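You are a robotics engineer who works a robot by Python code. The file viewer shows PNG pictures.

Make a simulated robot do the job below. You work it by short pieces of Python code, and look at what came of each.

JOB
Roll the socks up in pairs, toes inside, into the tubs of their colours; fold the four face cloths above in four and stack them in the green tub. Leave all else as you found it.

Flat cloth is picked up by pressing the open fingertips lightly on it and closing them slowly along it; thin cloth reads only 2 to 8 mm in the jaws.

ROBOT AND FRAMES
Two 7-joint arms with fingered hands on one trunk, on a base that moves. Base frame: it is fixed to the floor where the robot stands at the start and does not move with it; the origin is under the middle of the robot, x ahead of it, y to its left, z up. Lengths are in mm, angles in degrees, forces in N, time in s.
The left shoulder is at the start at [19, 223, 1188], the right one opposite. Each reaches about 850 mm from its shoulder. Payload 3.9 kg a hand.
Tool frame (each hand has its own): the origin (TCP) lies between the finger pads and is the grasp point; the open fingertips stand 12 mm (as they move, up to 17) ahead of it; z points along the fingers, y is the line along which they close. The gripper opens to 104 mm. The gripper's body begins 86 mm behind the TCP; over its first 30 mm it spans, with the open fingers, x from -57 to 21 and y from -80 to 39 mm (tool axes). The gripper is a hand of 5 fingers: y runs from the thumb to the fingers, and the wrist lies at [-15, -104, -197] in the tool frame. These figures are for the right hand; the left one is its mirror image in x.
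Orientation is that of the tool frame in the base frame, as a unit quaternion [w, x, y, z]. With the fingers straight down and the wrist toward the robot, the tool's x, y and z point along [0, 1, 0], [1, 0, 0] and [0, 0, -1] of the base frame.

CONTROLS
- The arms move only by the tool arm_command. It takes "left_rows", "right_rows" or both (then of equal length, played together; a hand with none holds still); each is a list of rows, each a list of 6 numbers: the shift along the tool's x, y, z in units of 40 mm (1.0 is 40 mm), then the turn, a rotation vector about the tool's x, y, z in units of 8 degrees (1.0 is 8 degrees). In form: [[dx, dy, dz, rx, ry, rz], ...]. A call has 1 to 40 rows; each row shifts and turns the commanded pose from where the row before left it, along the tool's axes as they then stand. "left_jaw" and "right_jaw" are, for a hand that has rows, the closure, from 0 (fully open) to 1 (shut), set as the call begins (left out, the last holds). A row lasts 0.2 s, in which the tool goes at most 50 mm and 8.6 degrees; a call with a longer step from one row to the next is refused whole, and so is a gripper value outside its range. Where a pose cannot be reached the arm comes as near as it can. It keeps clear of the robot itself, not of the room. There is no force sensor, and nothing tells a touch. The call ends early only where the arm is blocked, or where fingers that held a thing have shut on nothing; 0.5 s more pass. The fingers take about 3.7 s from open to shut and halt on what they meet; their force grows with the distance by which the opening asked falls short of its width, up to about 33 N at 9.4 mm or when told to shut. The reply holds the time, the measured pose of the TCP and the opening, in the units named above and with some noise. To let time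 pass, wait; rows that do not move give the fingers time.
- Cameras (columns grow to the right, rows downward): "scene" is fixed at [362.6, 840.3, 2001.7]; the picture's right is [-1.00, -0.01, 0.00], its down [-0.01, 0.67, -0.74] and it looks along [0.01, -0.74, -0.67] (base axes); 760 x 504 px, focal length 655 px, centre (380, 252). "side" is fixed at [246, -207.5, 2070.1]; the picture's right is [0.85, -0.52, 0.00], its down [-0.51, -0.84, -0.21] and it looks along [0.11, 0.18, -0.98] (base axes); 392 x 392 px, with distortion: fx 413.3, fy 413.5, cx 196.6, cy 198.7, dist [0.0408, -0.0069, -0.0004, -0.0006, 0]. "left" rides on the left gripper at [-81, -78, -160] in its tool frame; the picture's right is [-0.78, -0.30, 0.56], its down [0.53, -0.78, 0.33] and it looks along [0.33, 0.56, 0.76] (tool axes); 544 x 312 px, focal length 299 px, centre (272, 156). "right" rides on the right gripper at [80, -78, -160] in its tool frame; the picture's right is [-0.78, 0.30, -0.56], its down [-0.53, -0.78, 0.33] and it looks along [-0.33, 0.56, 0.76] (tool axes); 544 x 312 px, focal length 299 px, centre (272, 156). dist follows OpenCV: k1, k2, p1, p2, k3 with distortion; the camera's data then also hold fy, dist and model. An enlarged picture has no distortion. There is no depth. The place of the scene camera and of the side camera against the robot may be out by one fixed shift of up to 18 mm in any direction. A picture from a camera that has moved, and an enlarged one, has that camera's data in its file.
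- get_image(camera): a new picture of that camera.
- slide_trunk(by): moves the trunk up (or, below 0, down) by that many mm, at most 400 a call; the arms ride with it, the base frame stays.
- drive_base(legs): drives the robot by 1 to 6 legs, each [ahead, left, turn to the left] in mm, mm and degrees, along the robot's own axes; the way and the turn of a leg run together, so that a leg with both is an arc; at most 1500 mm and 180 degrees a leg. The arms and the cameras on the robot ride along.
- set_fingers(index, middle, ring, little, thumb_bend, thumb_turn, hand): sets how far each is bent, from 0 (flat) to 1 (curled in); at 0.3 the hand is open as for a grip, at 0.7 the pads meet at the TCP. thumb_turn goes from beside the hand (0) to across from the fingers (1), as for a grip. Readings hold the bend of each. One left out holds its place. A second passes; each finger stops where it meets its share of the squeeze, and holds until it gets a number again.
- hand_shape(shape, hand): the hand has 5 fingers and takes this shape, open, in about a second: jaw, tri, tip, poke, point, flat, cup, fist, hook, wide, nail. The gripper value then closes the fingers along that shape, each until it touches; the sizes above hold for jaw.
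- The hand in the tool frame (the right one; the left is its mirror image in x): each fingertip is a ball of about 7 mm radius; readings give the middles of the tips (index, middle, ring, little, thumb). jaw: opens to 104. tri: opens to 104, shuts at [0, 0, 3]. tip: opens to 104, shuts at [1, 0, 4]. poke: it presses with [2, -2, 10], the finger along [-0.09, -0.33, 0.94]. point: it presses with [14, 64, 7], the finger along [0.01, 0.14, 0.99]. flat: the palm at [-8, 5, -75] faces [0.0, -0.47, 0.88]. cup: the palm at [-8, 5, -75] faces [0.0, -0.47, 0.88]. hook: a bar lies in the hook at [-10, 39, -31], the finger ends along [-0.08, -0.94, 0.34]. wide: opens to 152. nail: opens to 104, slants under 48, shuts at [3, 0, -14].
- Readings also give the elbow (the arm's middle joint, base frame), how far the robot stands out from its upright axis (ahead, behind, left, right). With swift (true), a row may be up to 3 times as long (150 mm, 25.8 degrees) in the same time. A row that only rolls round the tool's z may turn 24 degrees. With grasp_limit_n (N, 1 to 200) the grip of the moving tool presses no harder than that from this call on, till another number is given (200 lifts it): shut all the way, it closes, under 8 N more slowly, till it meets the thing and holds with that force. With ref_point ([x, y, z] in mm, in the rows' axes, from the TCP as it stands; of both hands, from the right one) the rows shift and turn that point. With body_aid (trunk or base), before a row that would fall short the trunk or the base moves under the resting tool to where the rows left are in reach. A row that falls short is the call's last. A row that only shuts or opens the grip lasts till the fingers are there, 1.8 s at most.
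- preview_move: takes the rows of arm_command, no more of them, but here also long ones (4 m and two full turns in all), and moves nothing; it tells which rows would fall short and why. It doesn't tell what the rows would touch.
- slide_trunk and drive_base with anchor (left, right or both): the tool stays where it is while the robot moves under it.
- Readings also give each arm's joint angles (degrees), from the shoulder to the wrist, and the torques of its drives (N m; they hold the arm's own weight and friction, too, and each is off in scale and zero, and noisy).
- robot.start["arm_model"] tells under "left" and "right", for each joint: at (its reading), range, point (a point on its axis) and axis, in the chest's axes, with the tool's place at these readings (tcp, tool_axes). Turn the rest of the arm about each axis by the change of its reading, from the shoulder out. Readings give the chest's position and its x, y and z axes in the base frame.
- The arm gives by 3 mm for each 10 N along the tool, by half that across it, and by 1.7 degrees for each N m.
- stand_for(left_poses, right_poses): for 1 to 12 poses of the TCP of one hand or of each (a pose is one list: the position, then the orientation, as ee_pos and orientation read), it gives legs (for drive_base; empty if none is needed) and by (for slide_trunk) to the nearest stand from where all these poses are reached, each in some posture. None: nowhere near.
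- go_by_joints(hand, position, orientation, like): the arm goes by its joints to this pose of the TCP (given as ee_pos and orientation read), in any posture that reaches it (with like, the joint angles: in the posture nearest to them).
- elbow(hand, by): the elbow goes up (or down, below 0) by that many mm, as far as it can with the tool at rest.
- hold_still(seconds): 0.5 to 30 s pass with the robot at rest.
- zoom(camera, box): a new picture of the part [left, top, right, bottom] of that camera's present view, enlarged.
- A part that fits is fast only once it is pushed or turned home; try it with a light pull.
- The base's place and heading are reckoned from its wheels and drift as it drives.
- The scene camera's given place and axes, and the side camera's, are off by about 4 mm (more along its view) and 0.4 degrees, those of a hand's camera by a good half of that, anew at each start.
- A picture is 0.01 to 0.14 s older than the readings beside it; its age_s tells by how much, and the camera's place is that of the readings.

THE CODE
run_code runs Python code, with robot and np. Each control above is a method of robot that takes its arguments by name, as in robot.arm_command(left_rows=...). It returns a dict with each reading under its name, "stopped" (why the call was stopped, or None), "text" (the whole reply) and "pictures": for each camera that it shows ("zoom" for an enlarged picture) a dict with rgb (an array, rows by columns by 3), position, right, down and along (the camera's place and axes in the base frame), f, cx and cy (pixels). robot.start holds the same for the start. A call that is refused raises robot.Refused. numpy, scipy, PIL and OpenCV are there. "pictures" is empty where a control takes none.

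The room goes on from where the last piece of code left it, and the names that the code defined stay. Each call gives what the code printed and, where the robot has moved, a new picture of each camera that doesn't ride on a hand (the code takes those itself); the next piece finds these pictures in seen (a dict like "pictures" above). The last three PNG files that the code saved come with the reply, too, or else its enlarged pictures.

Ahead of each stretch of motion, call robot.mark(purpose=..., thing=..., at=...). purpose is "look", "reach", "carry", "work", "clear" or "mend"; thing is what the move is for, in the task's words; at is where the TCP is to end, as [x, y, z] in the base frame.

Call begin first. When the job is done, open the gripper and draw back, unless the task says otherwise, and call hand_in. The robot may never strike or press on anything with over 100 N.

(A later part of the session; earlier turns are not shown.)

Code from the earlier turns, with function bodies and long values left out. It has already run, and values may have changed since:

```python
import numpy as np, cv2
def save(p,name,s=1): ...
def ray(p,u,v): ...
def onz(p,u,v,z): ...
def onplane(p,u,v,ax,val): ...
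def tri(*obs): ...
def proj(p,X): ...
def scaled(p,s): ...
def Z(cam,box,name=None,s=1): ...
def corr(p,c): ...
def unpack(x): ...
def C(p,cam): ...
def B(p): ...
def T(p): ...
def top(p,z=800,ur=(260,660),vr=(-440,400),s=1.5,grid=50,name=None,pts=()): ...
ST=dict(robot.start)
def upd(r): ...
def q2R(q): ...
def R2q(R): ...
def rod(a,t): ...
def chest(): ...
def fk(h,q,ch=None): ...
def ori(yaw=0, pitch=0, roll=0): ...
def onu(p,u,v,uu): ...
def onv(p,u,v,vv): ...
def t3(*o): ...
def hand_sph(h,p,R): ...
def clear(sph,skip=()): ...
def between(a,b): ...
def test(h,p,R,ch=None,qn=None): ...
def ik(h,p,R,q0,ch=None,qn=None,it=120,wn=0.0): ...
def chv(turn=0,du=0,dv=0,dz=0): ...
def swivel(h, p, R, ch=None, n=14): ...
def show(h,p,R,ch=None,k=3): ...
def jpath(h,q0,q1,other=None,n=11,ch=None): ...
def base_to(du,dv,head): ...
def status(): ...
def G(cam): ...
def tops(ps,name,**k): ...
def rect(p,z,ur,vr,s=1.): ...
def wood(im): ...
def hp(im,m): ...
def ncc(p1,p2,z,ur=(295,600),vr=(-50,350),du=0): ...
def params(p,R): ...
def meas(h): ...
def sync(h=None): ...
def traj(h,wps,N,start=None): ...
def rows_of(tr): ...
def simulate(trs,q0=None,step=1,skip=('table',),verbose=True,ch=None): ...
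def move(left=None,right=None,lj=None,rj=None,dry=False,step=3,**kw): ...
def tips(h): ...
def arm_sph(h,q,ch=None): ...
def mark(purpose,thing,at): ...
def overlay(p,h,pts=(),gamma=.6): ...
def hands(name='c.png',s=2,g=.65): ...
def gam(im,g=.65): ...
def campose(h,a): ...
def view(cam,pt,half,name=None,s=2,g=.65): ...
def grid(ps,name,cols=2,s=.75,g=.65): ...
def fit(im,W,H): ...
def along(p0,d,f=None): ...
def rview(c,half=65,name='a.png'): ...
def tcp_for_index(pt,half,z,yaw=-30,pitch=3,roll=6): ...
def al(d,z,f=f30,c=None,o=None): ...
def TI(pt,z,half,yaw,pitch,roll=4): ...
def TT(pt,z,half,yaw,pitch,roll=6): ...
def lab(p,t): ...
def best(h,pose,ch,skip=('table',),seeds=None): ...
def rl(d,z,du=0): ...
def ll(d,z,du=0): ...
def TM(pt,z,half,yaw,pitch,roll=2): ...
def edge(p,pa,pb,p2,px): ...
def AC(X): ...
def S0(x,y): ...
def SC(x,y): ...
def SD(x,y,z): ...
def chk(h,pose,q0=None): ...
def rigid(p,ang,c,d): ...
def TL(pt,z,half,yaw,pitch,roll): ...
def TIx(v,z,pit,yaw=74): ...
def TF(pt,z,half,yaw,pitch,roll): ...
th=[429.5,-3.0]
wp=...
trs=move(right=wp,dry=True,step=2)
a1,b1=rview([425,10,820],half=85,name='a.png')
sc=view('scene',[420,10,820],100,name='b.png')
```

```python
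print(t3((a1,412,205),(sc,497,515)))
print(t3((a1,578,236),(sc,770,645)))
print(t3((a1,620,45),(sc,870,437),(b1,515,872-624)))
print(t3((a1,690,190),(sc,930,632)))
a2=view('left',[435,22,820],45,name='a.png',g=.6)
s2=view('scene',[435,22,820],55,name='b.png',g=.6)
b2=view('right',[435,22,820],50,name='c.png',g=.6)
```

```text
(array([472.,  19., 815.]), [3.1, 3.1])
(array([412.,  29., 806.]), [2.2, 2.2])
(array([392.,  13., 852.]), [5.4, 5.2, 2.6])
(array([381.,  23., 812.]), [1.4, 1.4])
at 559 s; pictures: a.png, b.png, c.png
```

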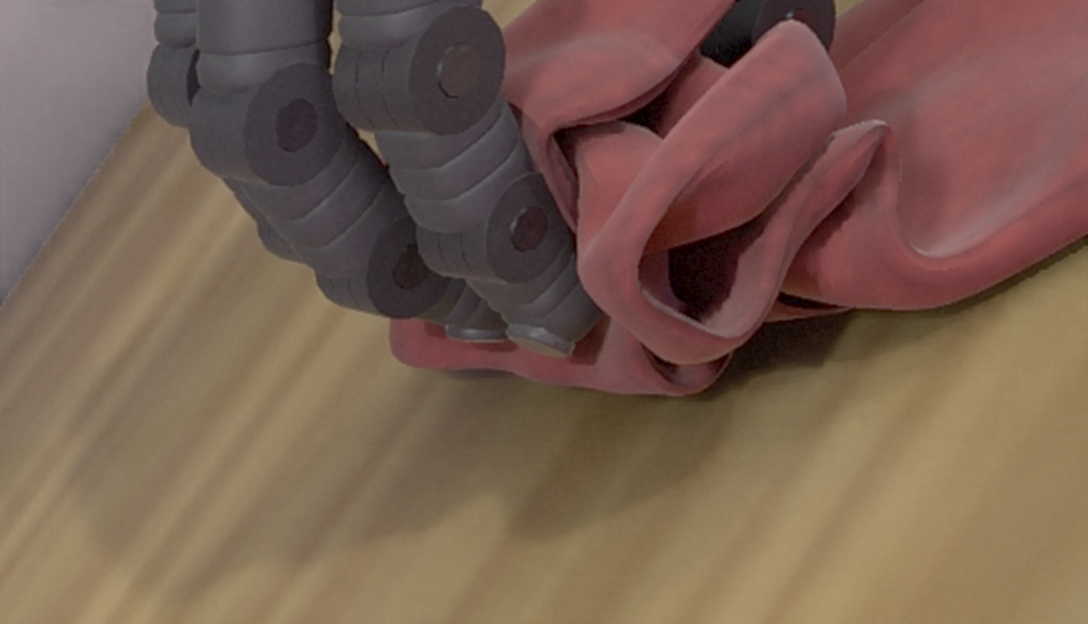

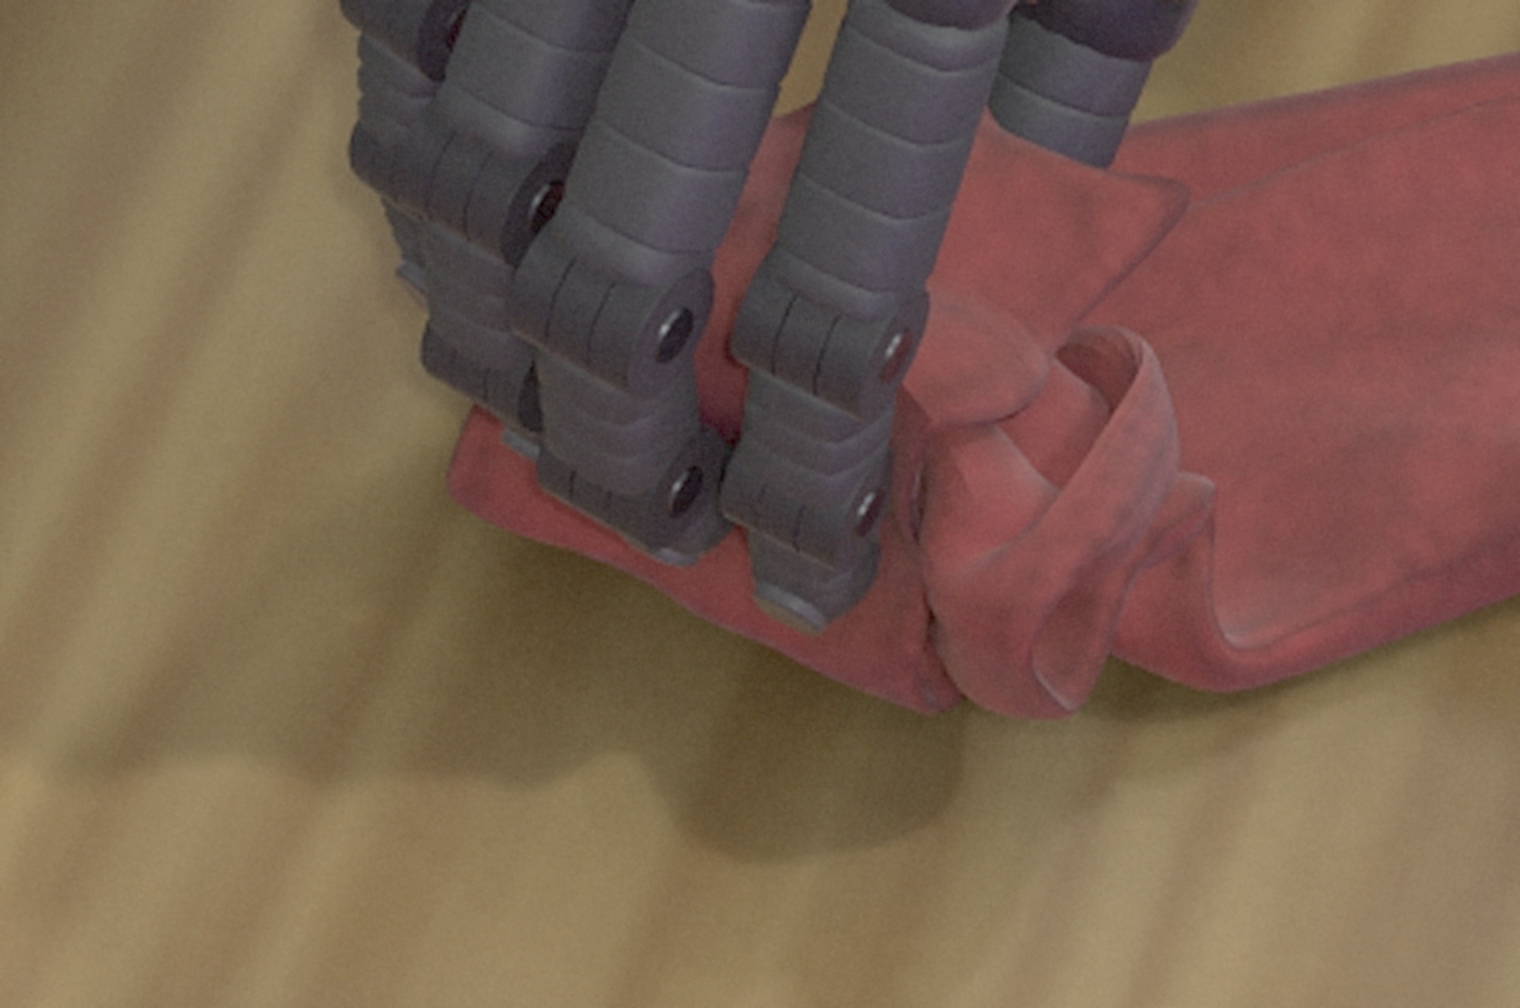

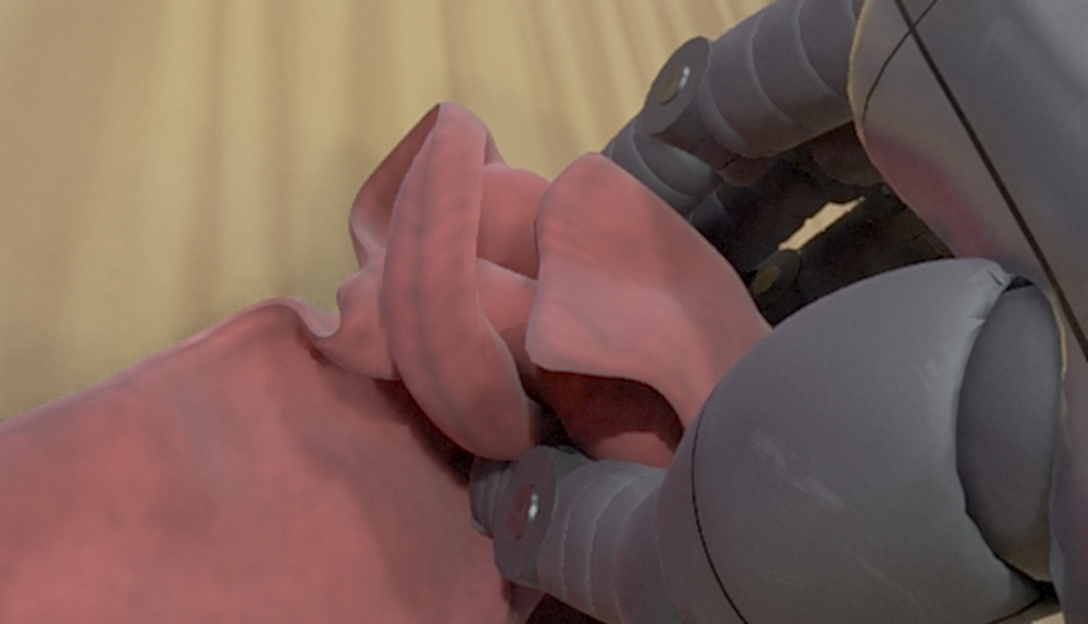

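```python
sc=C(G('scene'),'scene') if False else view('scene',[390,-20,810],130)
sd=view('side',[390,-20,810],130)
tops([sc,sd],'a.png',z=805,ur=(270,500),vr=(-130,80),s=3.2,grid=20)
wp=[(3,[433,9.3,822,74,24,0]),(7,[428,5,842,62,22,0]),(11,[414,-5,848,42,26,0]),(15,[402,-13,836,34,40,0]),(17,[400,-14,827,33,43,0])]
trs=move(right=wp,dry=True,step=2)
```

```text
max step 6.9 5.8
 0 r [ 44  49 -62  89 118 -41 -71] e0 [(81, 'shelf', 'wrist'), (99, 'bracket', 'wrist')] | (185, 'fm', 'fm')
 2 r [ 44  48 -62  89 118 -41 -71] e0 [(80, 'shelf', 'wrist'), (98, 'bracket', 'wrist')] | (185, 'fm', 'fm')
 4 r [ 44  49 -63  90 117 -39 -69] e0 [(78, 'shelf', 'wrist'), (96, 'bracket', 'wrist')] | (184, 'fm', 'fm')
 6 r [ 47  53 -67  98 108 -30 -54] e0 [(75, 'shelf', 'wrist'), (94, 'tubs', 'wrist')] | (182, 'fm', 'fm')
 8 r [ 51  57 -74 105  90 -20 -30] e0 [(90, 'shelf', 'wrist'), (96, 'lowcloth', 'kn')] | (185, 'fm', 'fm')
10 r [ 38  59 -63 113  47 -19  12] e0 [(104, 'lowcloth', 'kn'), (116, 'shelf', 'heel')] | (192, 'fm', 'fm')
12 r [ 22  56 -49 116  28 -21  26] e0 [(111, 'lowcloth', 'lit'), (135, 'shelf', 'palm')] | (198, 'fm', 'fm')
14 r [  5  50 -35 116  13 -14  30] e0 [(125, 'lowcloth', 'lit'), (125, 'rtable', 'elb')] | (206, 'fm', 'fm')
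16 r [ -2  45 -29 114   7  -7  29] e0 [(123, 'rtable', 'elb'), (138, 'lowcloth', 'lit')] | (211, 'fm', 'fm')
17 r [ -4  44 -28 113   6  -5  29] e0 [(124, 'rtable', 'elb'), (142, 'lowcloth', 'lit')] | (212, 'fm', 'fm')
every row is in reach
right fingertips at the last pose, as now bent (base frame): [[394.0, -108.0, 833.0], [399.0, -125.0, 833.0], [401.0, -142.0, 836.0], [399.0, -158.0, 846.0], [374.0, -121.0, 813.0]]
at 559 s; pictures: scene, side, a.png
```

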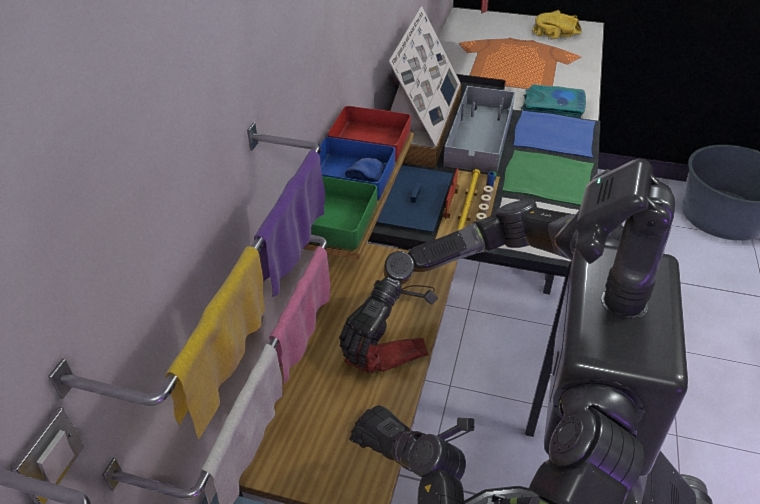

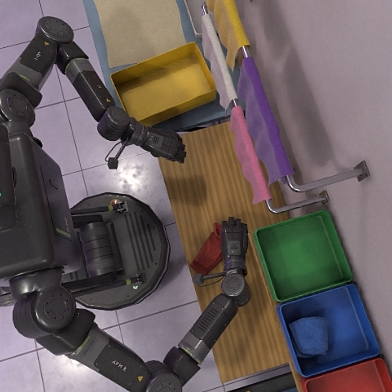

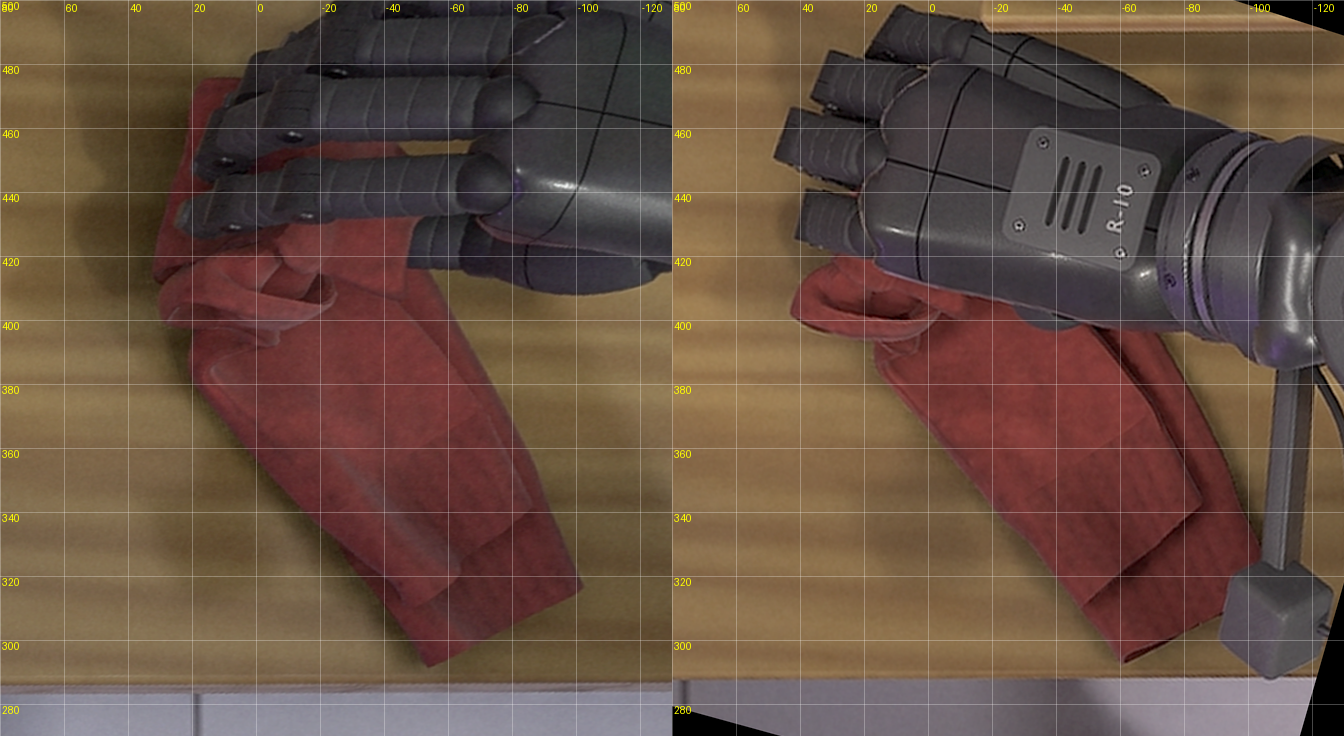

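```python
wp=[(3,[433,9.3,822,74,24,0]),(7,[429,6,843,62,22,0]),(11,[416,-5,849,44,25,0]),(15,[404,-14,838,35,38,0])]
mark('work','red socks: roll second turn',wp[-1][1])
r=move(right=wp,rj=1.0,grasp_limit_n=5)
print(tips('right'),ST['right_joint angles'])
a1,b1=rview([405,-10,825],half=80,name='a.png')
sc=view('scene',[400,-15,820],90,name='b.png')
```

```text
right at [ 4.033e+02 -1.380e+01  8.372e+02  3.500e+01  3.830e+01  1.000e-01] off [-0.7  0.2 -0.8 -0.   0.3  0.1] gap 0.0 elb [   8. -329.  966.]
[[407.4  -1.6 838.7]
 [418.  -16.5 838.4]
 [420.4 -35.6 836.8]
 [423.  -52.  848.1]
 [396.8 -20.7 826.1]] [3.2, 49.2, -33.3, 115.4, 14.2, -11.7, 27.2]
at 563 s; pictures: scene, side, a.png, b.png
```

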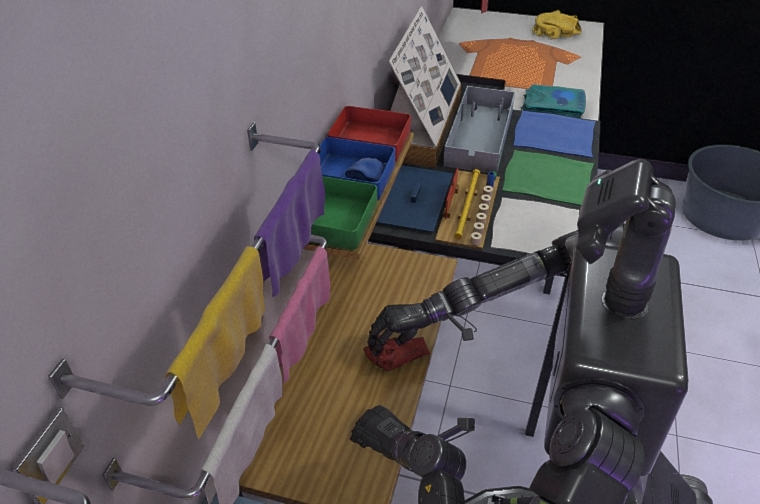

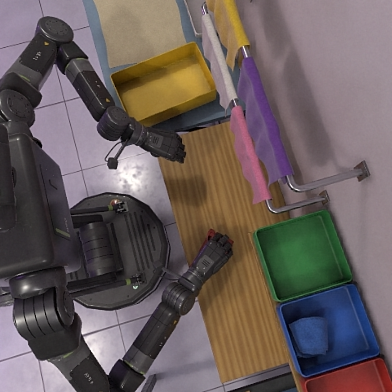

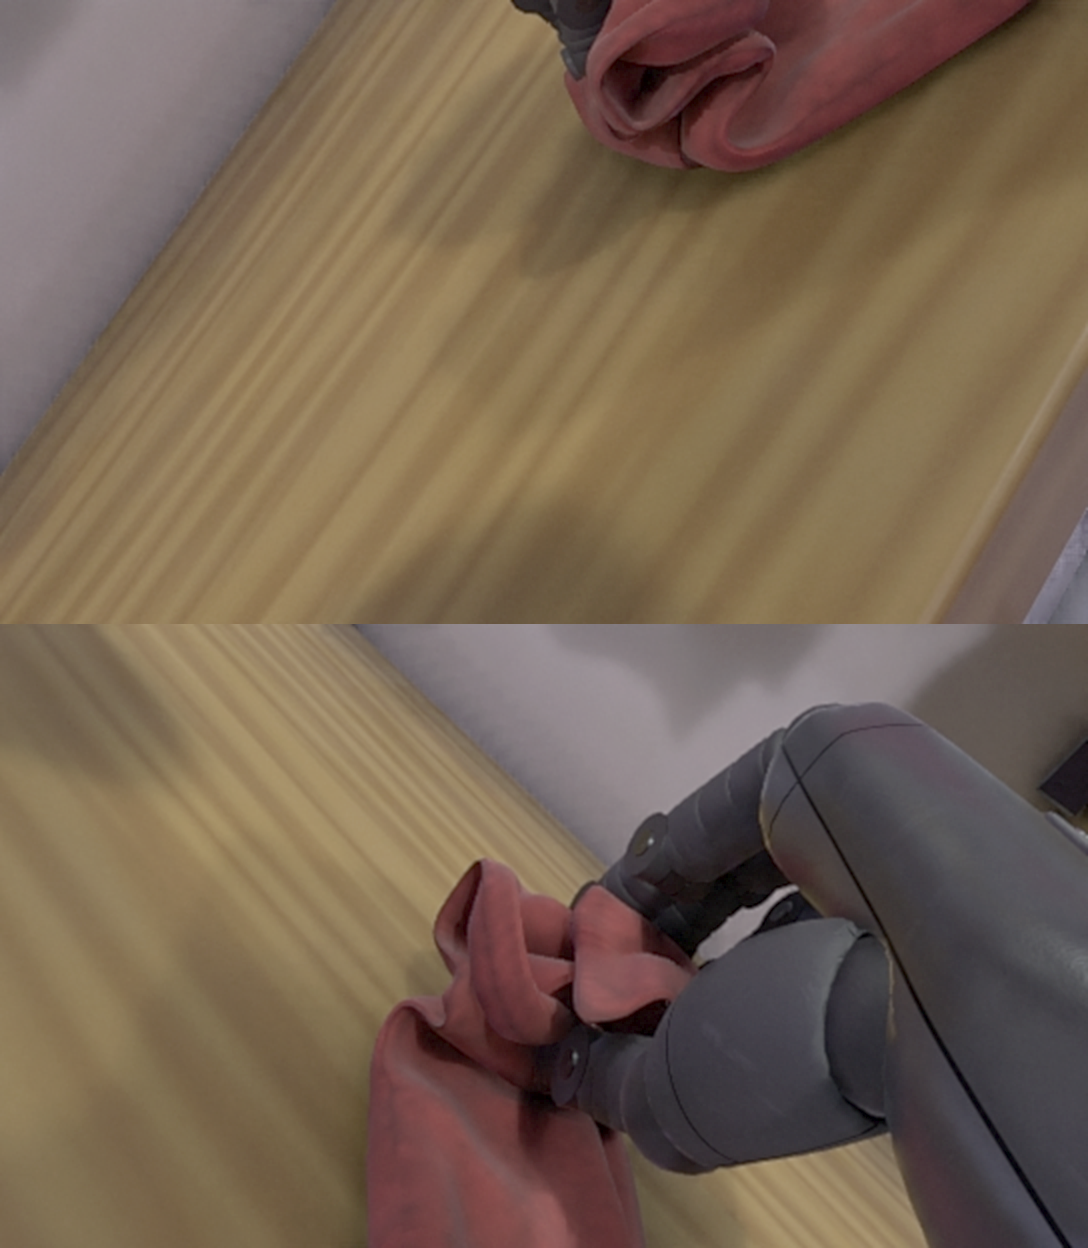

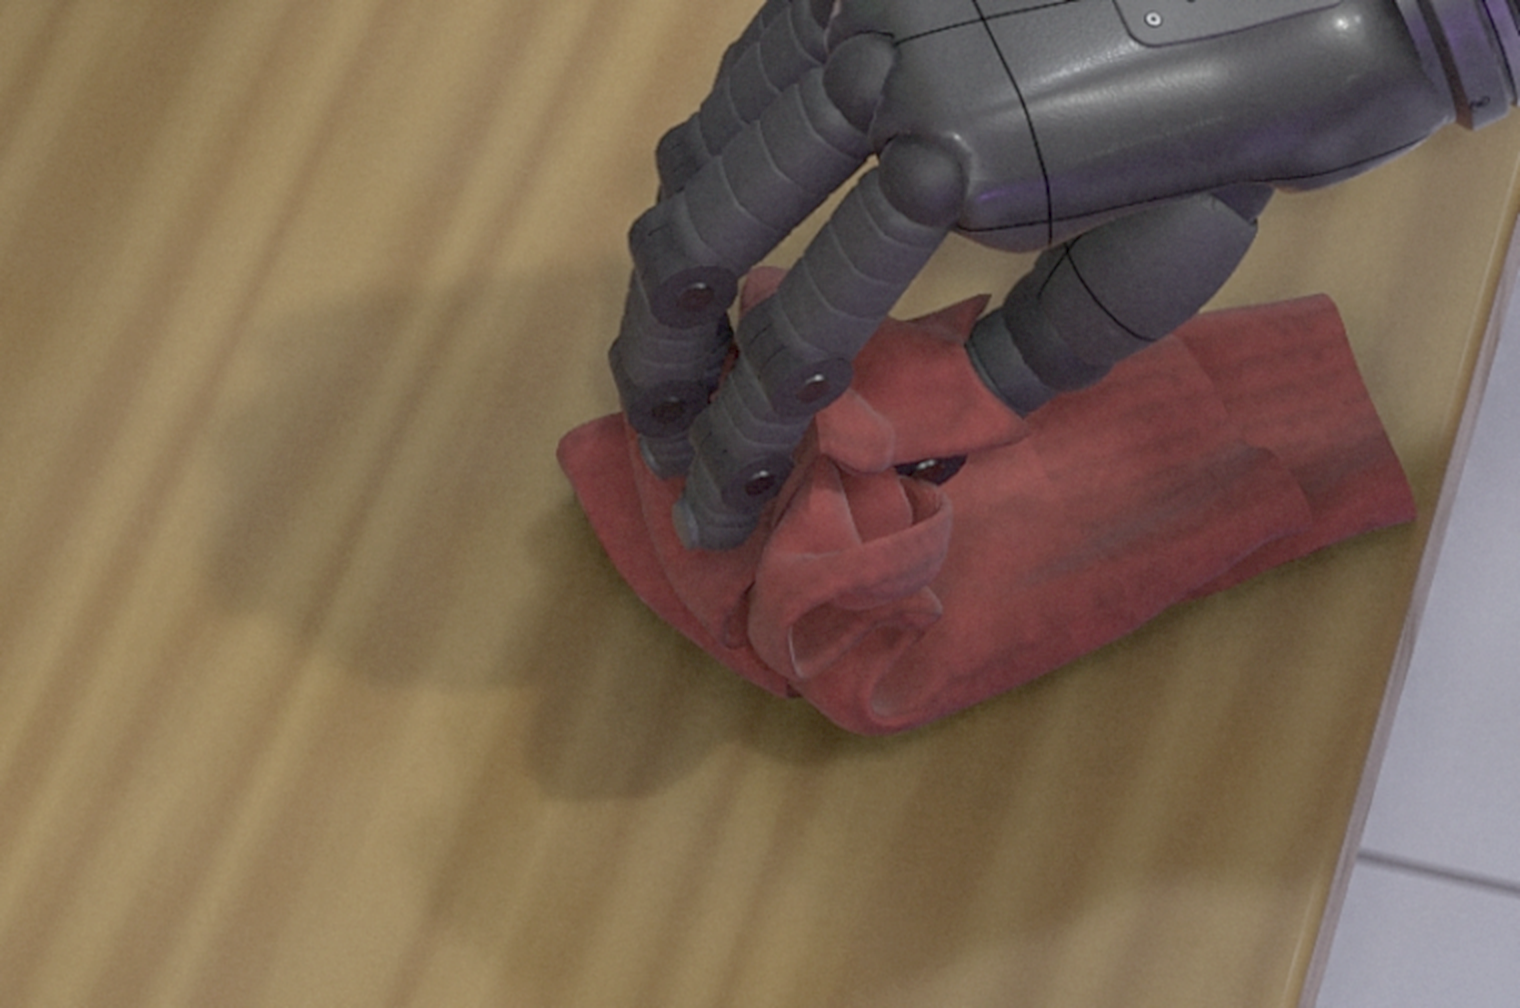

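```python
e=np.array([-np.cos(np.radians(34)),-np.sin(np.radians(34))]);t0=np.array([397.,-21.])
wp=[(2,TT(t0+3*e,820,10,35,40,0)),(5,TT(t0+21*e,818,19,35,35,0)),(9,TT(t0+44*e,818,30,35,25,0))]
trs=move(right=wp,dry=True,step=3)
```

```text
max step 6.4 3.3
 0 r [  4  49 -33 115  14 -12  27] e0 [(123, 'rtable', 'elb'), (128, 'lowcloth', 'lit')] | (208, 'fm', 'fm')
 3 r [  0  49 -32 114  13  -8  27] e0 [(122, 'rtable', 'elb'), (142, 'lowcloth', 'lit')] | (217, 'fm', 'fm')
 6 r [  4  54 -35 118  17 -17  28] e0 [(129, 'rtable', 'elb'), (142, 'lowcloth', 'lit')] | (217, 'fm', 'fm')
 9 r [ 11  57 -40 121  23 -26  28] e0 [(139, 'rtable', 'elb'), (143, 'lowcloth', 'lit')] | (218, 'fm', 'fm')
every row is in reach
right fingertips at the last pose, as now bent (base frame): [[367.0, -120.0, 831.0], [374.0, -137.0, 831.0], [371.0, -156.0, 832.0], [371.0, -171.0, 844.0], [350.0, -135.0, 823.0]]
at 563 s; pictures: scene, side
```

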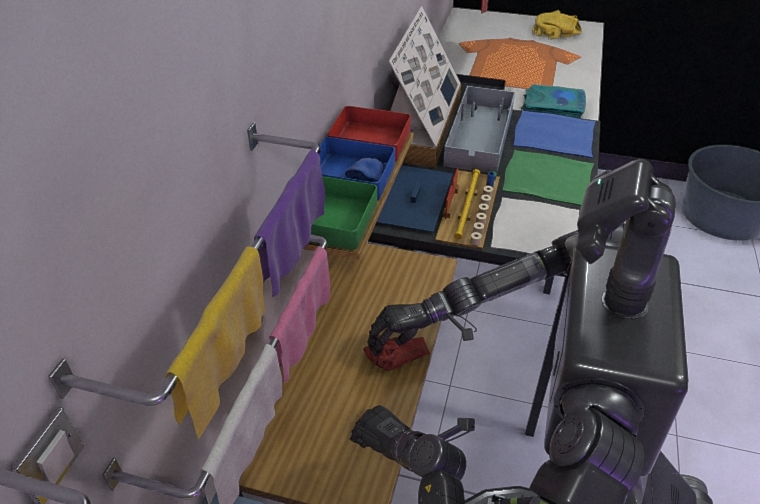

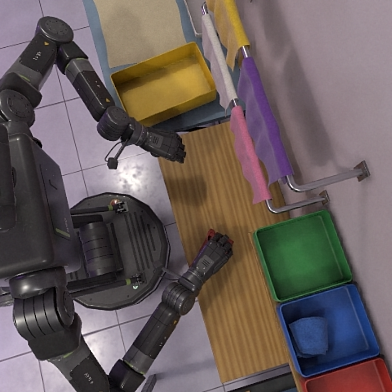

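```python
mark('work','red socks: roll second turn',wp[-1][1])
r=move(right=wp,rj=0.56,grasp_limit_n=200)
print(tips('right'),ST['right_joint angles'])
a1,b1=rview([395,-20,825],half=80,name='a.png')
sc=view('scene',[395,-20,820],90,name='b.png')
```

```text
right at [380.9 -30.5 831.9  35.   25.   -0. ] off [-0.7  0.3 -1.7 -0.   0.  -0. ] gap 46.3 elb [  30. -357. 1005.]
[[401.   -8.6 840.7]
 [411.  -22.8 840.6]
 [419.3 -38.  845.1]
 [425.  -52.  856.2]
 [358.  -46.1 815.1]] [11.0, 57.4, -40.7, 121.4, 21.6, -26.3, 29.6]
at 566 s; pictures: scene, side, a.png, b.png
```

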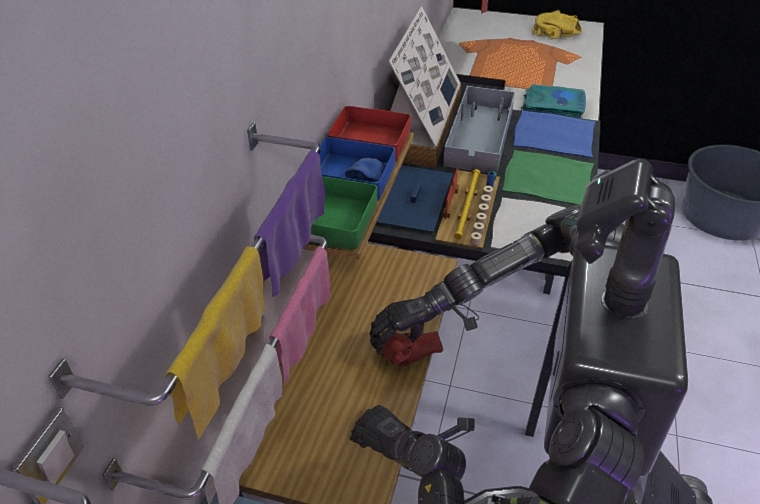

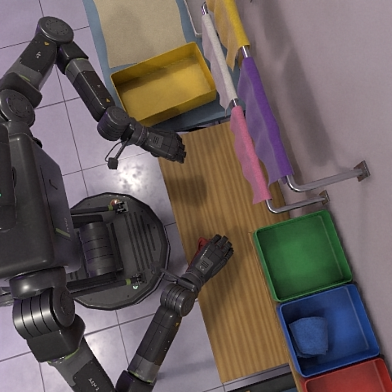

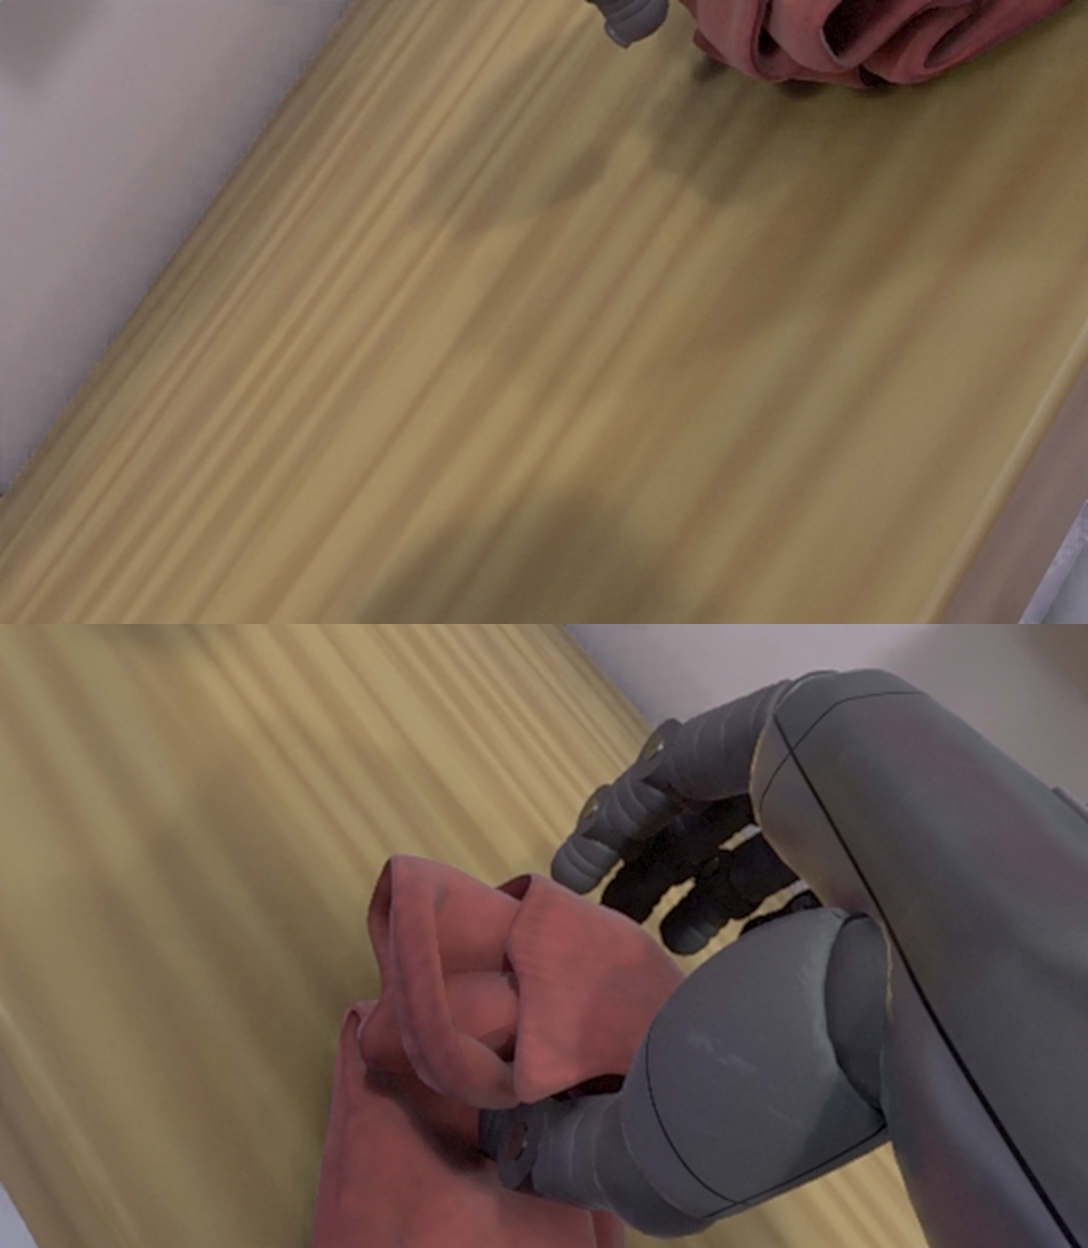

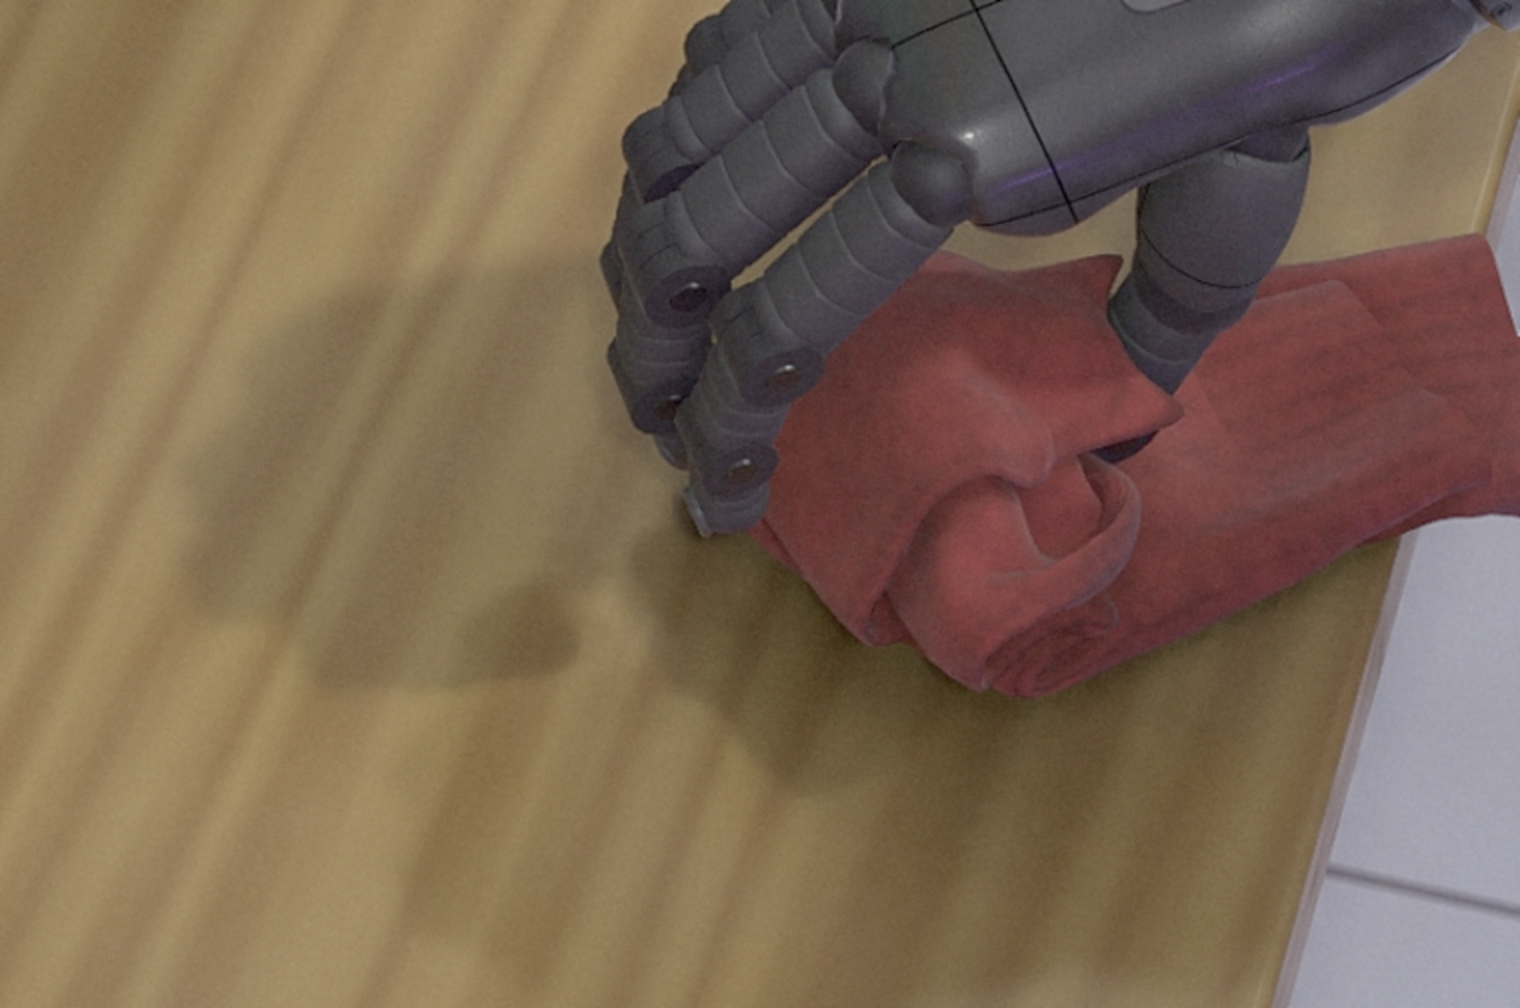

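```python
sd=view('side',[370,-30,820],110)
sc=view('scene',[370,-30,820],110,name='b.png')
b2=view('right',[375,-30,830],55,name='c.png',g=.6)
for p in ([385,-25,850,35,-10,0],[385,-25,850,35,-20,0],[385,-25,820,35,-20,0],[385,-25,820,35,-30,0],[415,35,825,48,-20,0],[415,35,825,48,-30,0]):
    chk('right',p)
print(robot.start['arm_model']['right'] if False else [ (j['range']) for j in robot.start['arm_model']['right']['joints']] if 'joints' in robot.start['arm_model']['right'] else robot.start['arm_model']['right'].keys())
```

```text
[385 -25 850  35 -10   0] [ 44  47 -55 115  51 -74  21] e0 [(66, 'shelf', 'wrist'), (75, 'tubs', 'wrist'), (86, 'bracket', 'flange')]
[385 -25 850  35 -20   0] [ 50  41 -57 108  56 -85  20] e0 [(34, 'shelf', 'wrist'), (42, 'tubs', 'wrist'), (60, 'bracket', 'wrist')]
[385 -25 820  35 -20   0] [ 47  41 -59 106  53 -81  19] e0 [(41, 'shelf', 'wrist'), (55, 'tubs', 'wrist'), (63, 'bracket', 'wrist')]
[385 -25 820  35 -30   0] [ 52  35 -61  98  57 -90  18] e0 [(13, 'shelf', 'wrist'), (30, 'tubs', 'wrist'), (42, 'bracket', 'wrist')]
[415  35 825  48 -20   0] [ 56  31 -66  96  58 -79   9] e0 [(24, 'shelf', 'wrist'), (40, 'lowcloth', 'flange'), (40, 'tubs', 'wrist')]
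[415  35 825  48 -30   0] [ 59  25 -68  88  60 -88   8] e0 [(16, 'lowcloth', 'wrist'), (23, 'shelf', 'fore'), (40, 'tubs', 'fore')]
dict_keys(['at', 'range', 'point', 'axis', 'slides', 'tcp', 'tool_axes'])
at 566 s; pictures: b.png, c.png
```

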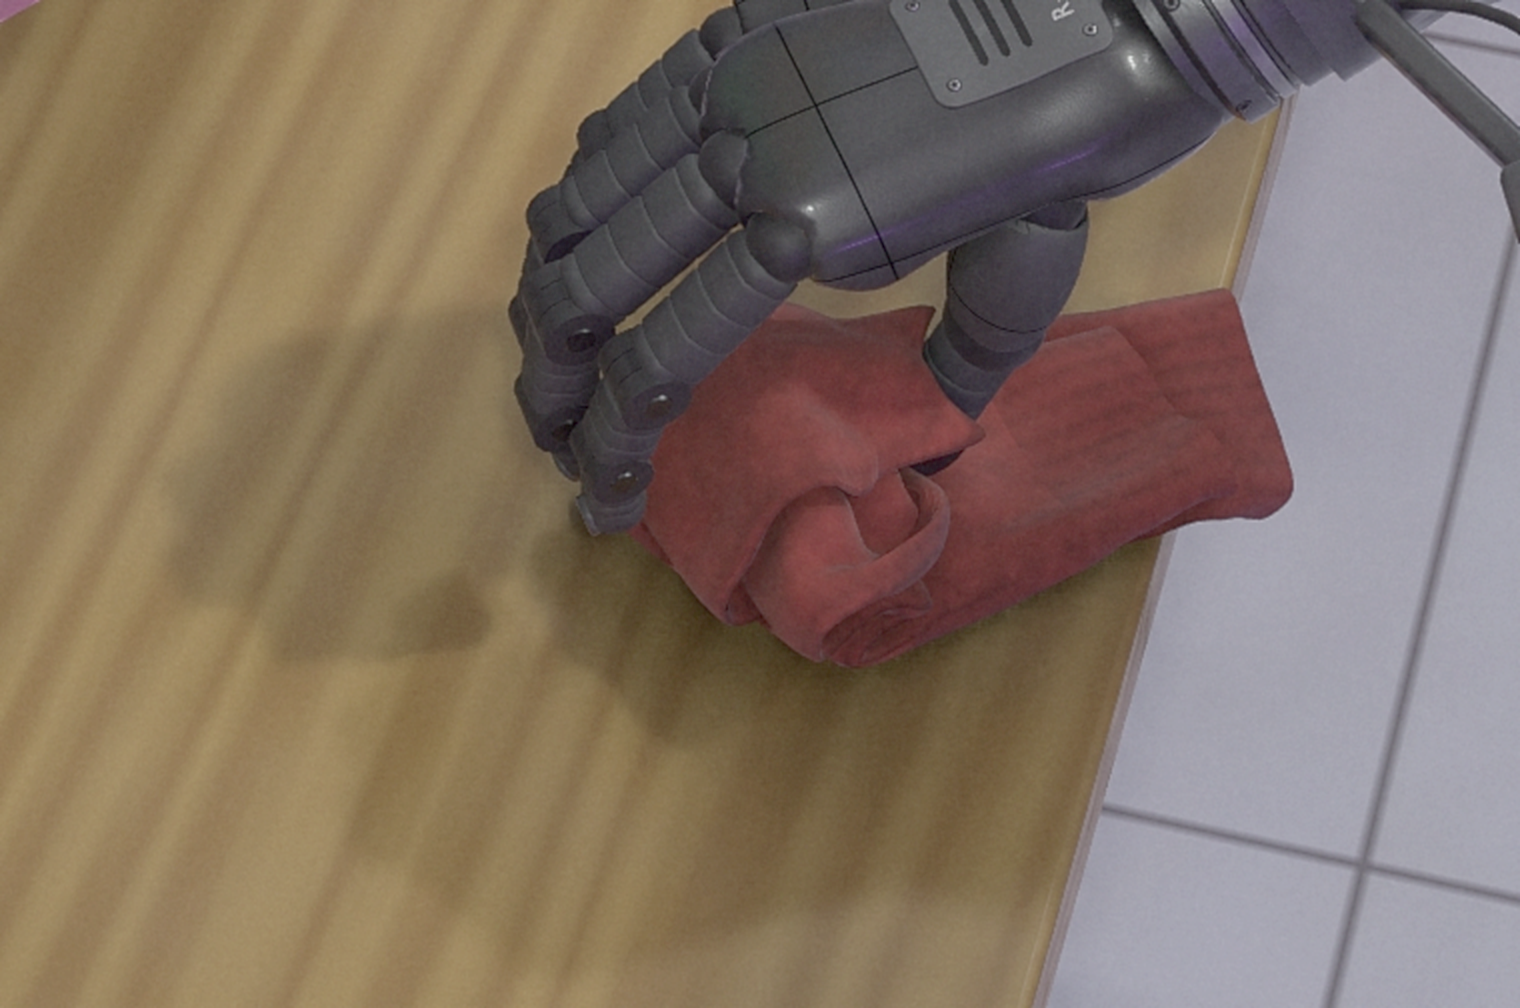

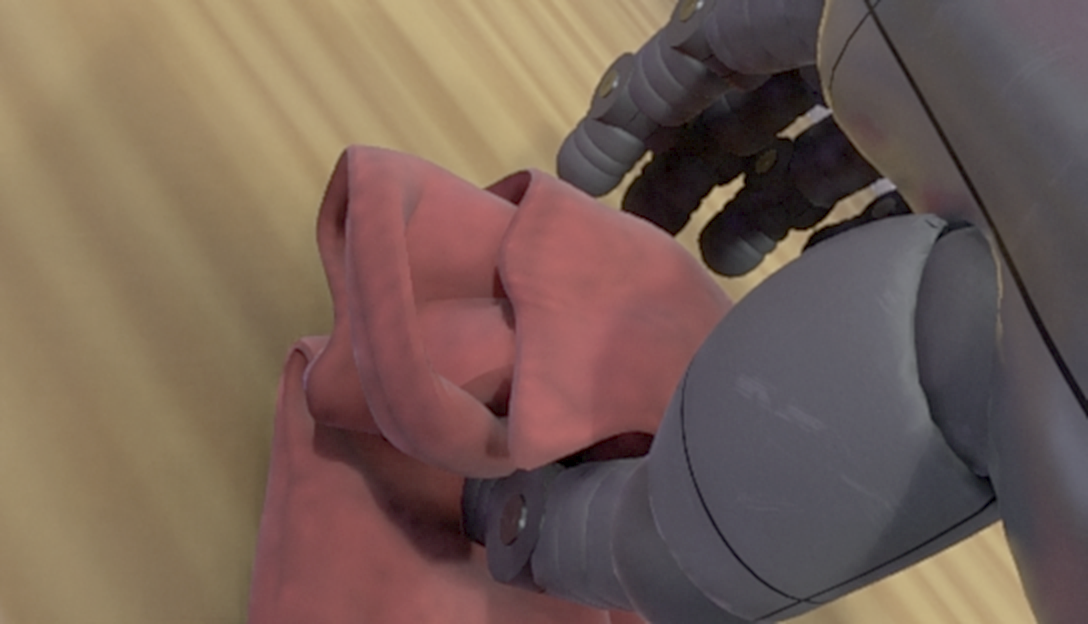

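```python
print('A near tip',t3((sc,983,433),(b2,518,468)))
print('A bulge corner',t3((sc,738,618),(b2,528,172)))
print('A top bump',t3((sc,865,490),(b2,502,270)))
print('B loop',t3((sc,825,652),(b2,350,147)))
print('B near fold',t3((sc,850,665),(b2,298,345)))
print('B pleat',t3((sc,925,595),(b2,312,415)))
for z in (835,845,855): print(z,'A far tip',T(onz(sc,933,307,z)).round())
print(robot.start['arm_model']['right']['range'])
```

```text
A near tip (array([327., -45., 845.]), [2.6, 2.6])
A bulge corner (array([373.,  -1., 835.]), [12.7, 12.7])
A top bump (array([347., -22., 847.]), [2.6, 2.6])
B loop (array([349.,  12., 834.]), [4.7, 4.7])
B near fold (array([347.,  -7., 804.]), [2.5, 2.5])
B pleat (array([333., -21., 814.]), [1.4, 1.4])
835 A far tip [346. -82. 835.]
845 A far tip [344. -74. 845.]
855 A far tip [342. -66. 855.]
[[-66.0, 170.0], [-23.0, 147.0], [-147.0, 147.0], [2.0, 144.0], [-164.0, 164.0], [-115.0, 115.0], [-172.0, 172.0]]
at 566 s; pictures: none, as the robot has not moved
```

```python
t0=np.array([358.5,-46.3])
wp=[(2,TT(t0+10*e,823,35,35,19,0)),(4,TT(t0+25*e,837,41,35,8,0)),(6,TT(t0+29*e,855,43,35,-4,0)),(8,TT(t0+22*e,868,43,35,-14,0))]
trs={'right':traj('right',wp,8)};simulate(trs,step=2)
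mark('work','red socks: tuck the toe in',wp[-1][1])
r=move(right=wp,rj=0.31)
print(tips('right'),ST['right_joint angles'])
b1=view('right',[365,-35,830],70,name='a.png')
sc=view('scene',[365,-35,825],90,name='b.png')
```

```text
0 r [ 11  58 -41 121  22 -26  30] e0 [(141, 'rtable', 'elb'), (143, 'lowcloth', 'lit')] | (218, 'fm', 'fm')
 2 r [ 17  59 -44 123  28 -34  28] e0 [(142, 'lowcloth', 'lit'), (147, 'shelf', 'palm')] | (217, 'fm', 'fm')
 4 r [ 28  58 -49 124  40 -49  25] e0 [(123, 'shelf', 'heel'), (136, 'bracket', 'palm')] | (216, 'fm', 'kn')
 6 r [ 38  53 -52 121  49 -67  22] e0 [(94, 'shelf', 'flange'), (107, 'tubs', 'wrist')] | (208, 'fm', 'kn')
 8 r [ 46  47 -54 115  55 -80  21] e0 [(62, 'shelf', 'flange'), (69, 'tubs', 'wrist')] | (200, 'fm', 'kn')
right at [ 3.753e+02 -3.340e+01  8.585e+02  3.480e+01 -1.390e+01 -1.000e-01] off [ 0.3  0.8 -2.2 -0.2  0.1 -0.1] gap 74.2 elb [ 157. -314. 1022.]
[[405.1  -6.2 844.4]
 [414.6 -19.4 844.6]
 [425.3 -32.5 848.4]
 [438.2 -42.5 860.3]
 [340.2 -57.7 866.2]] [44.9, 46.3, -53.2, 115.7, 53.6, -80.3, 20.9]
at 568 s; pictures: scene, side, a.png, b.png
```

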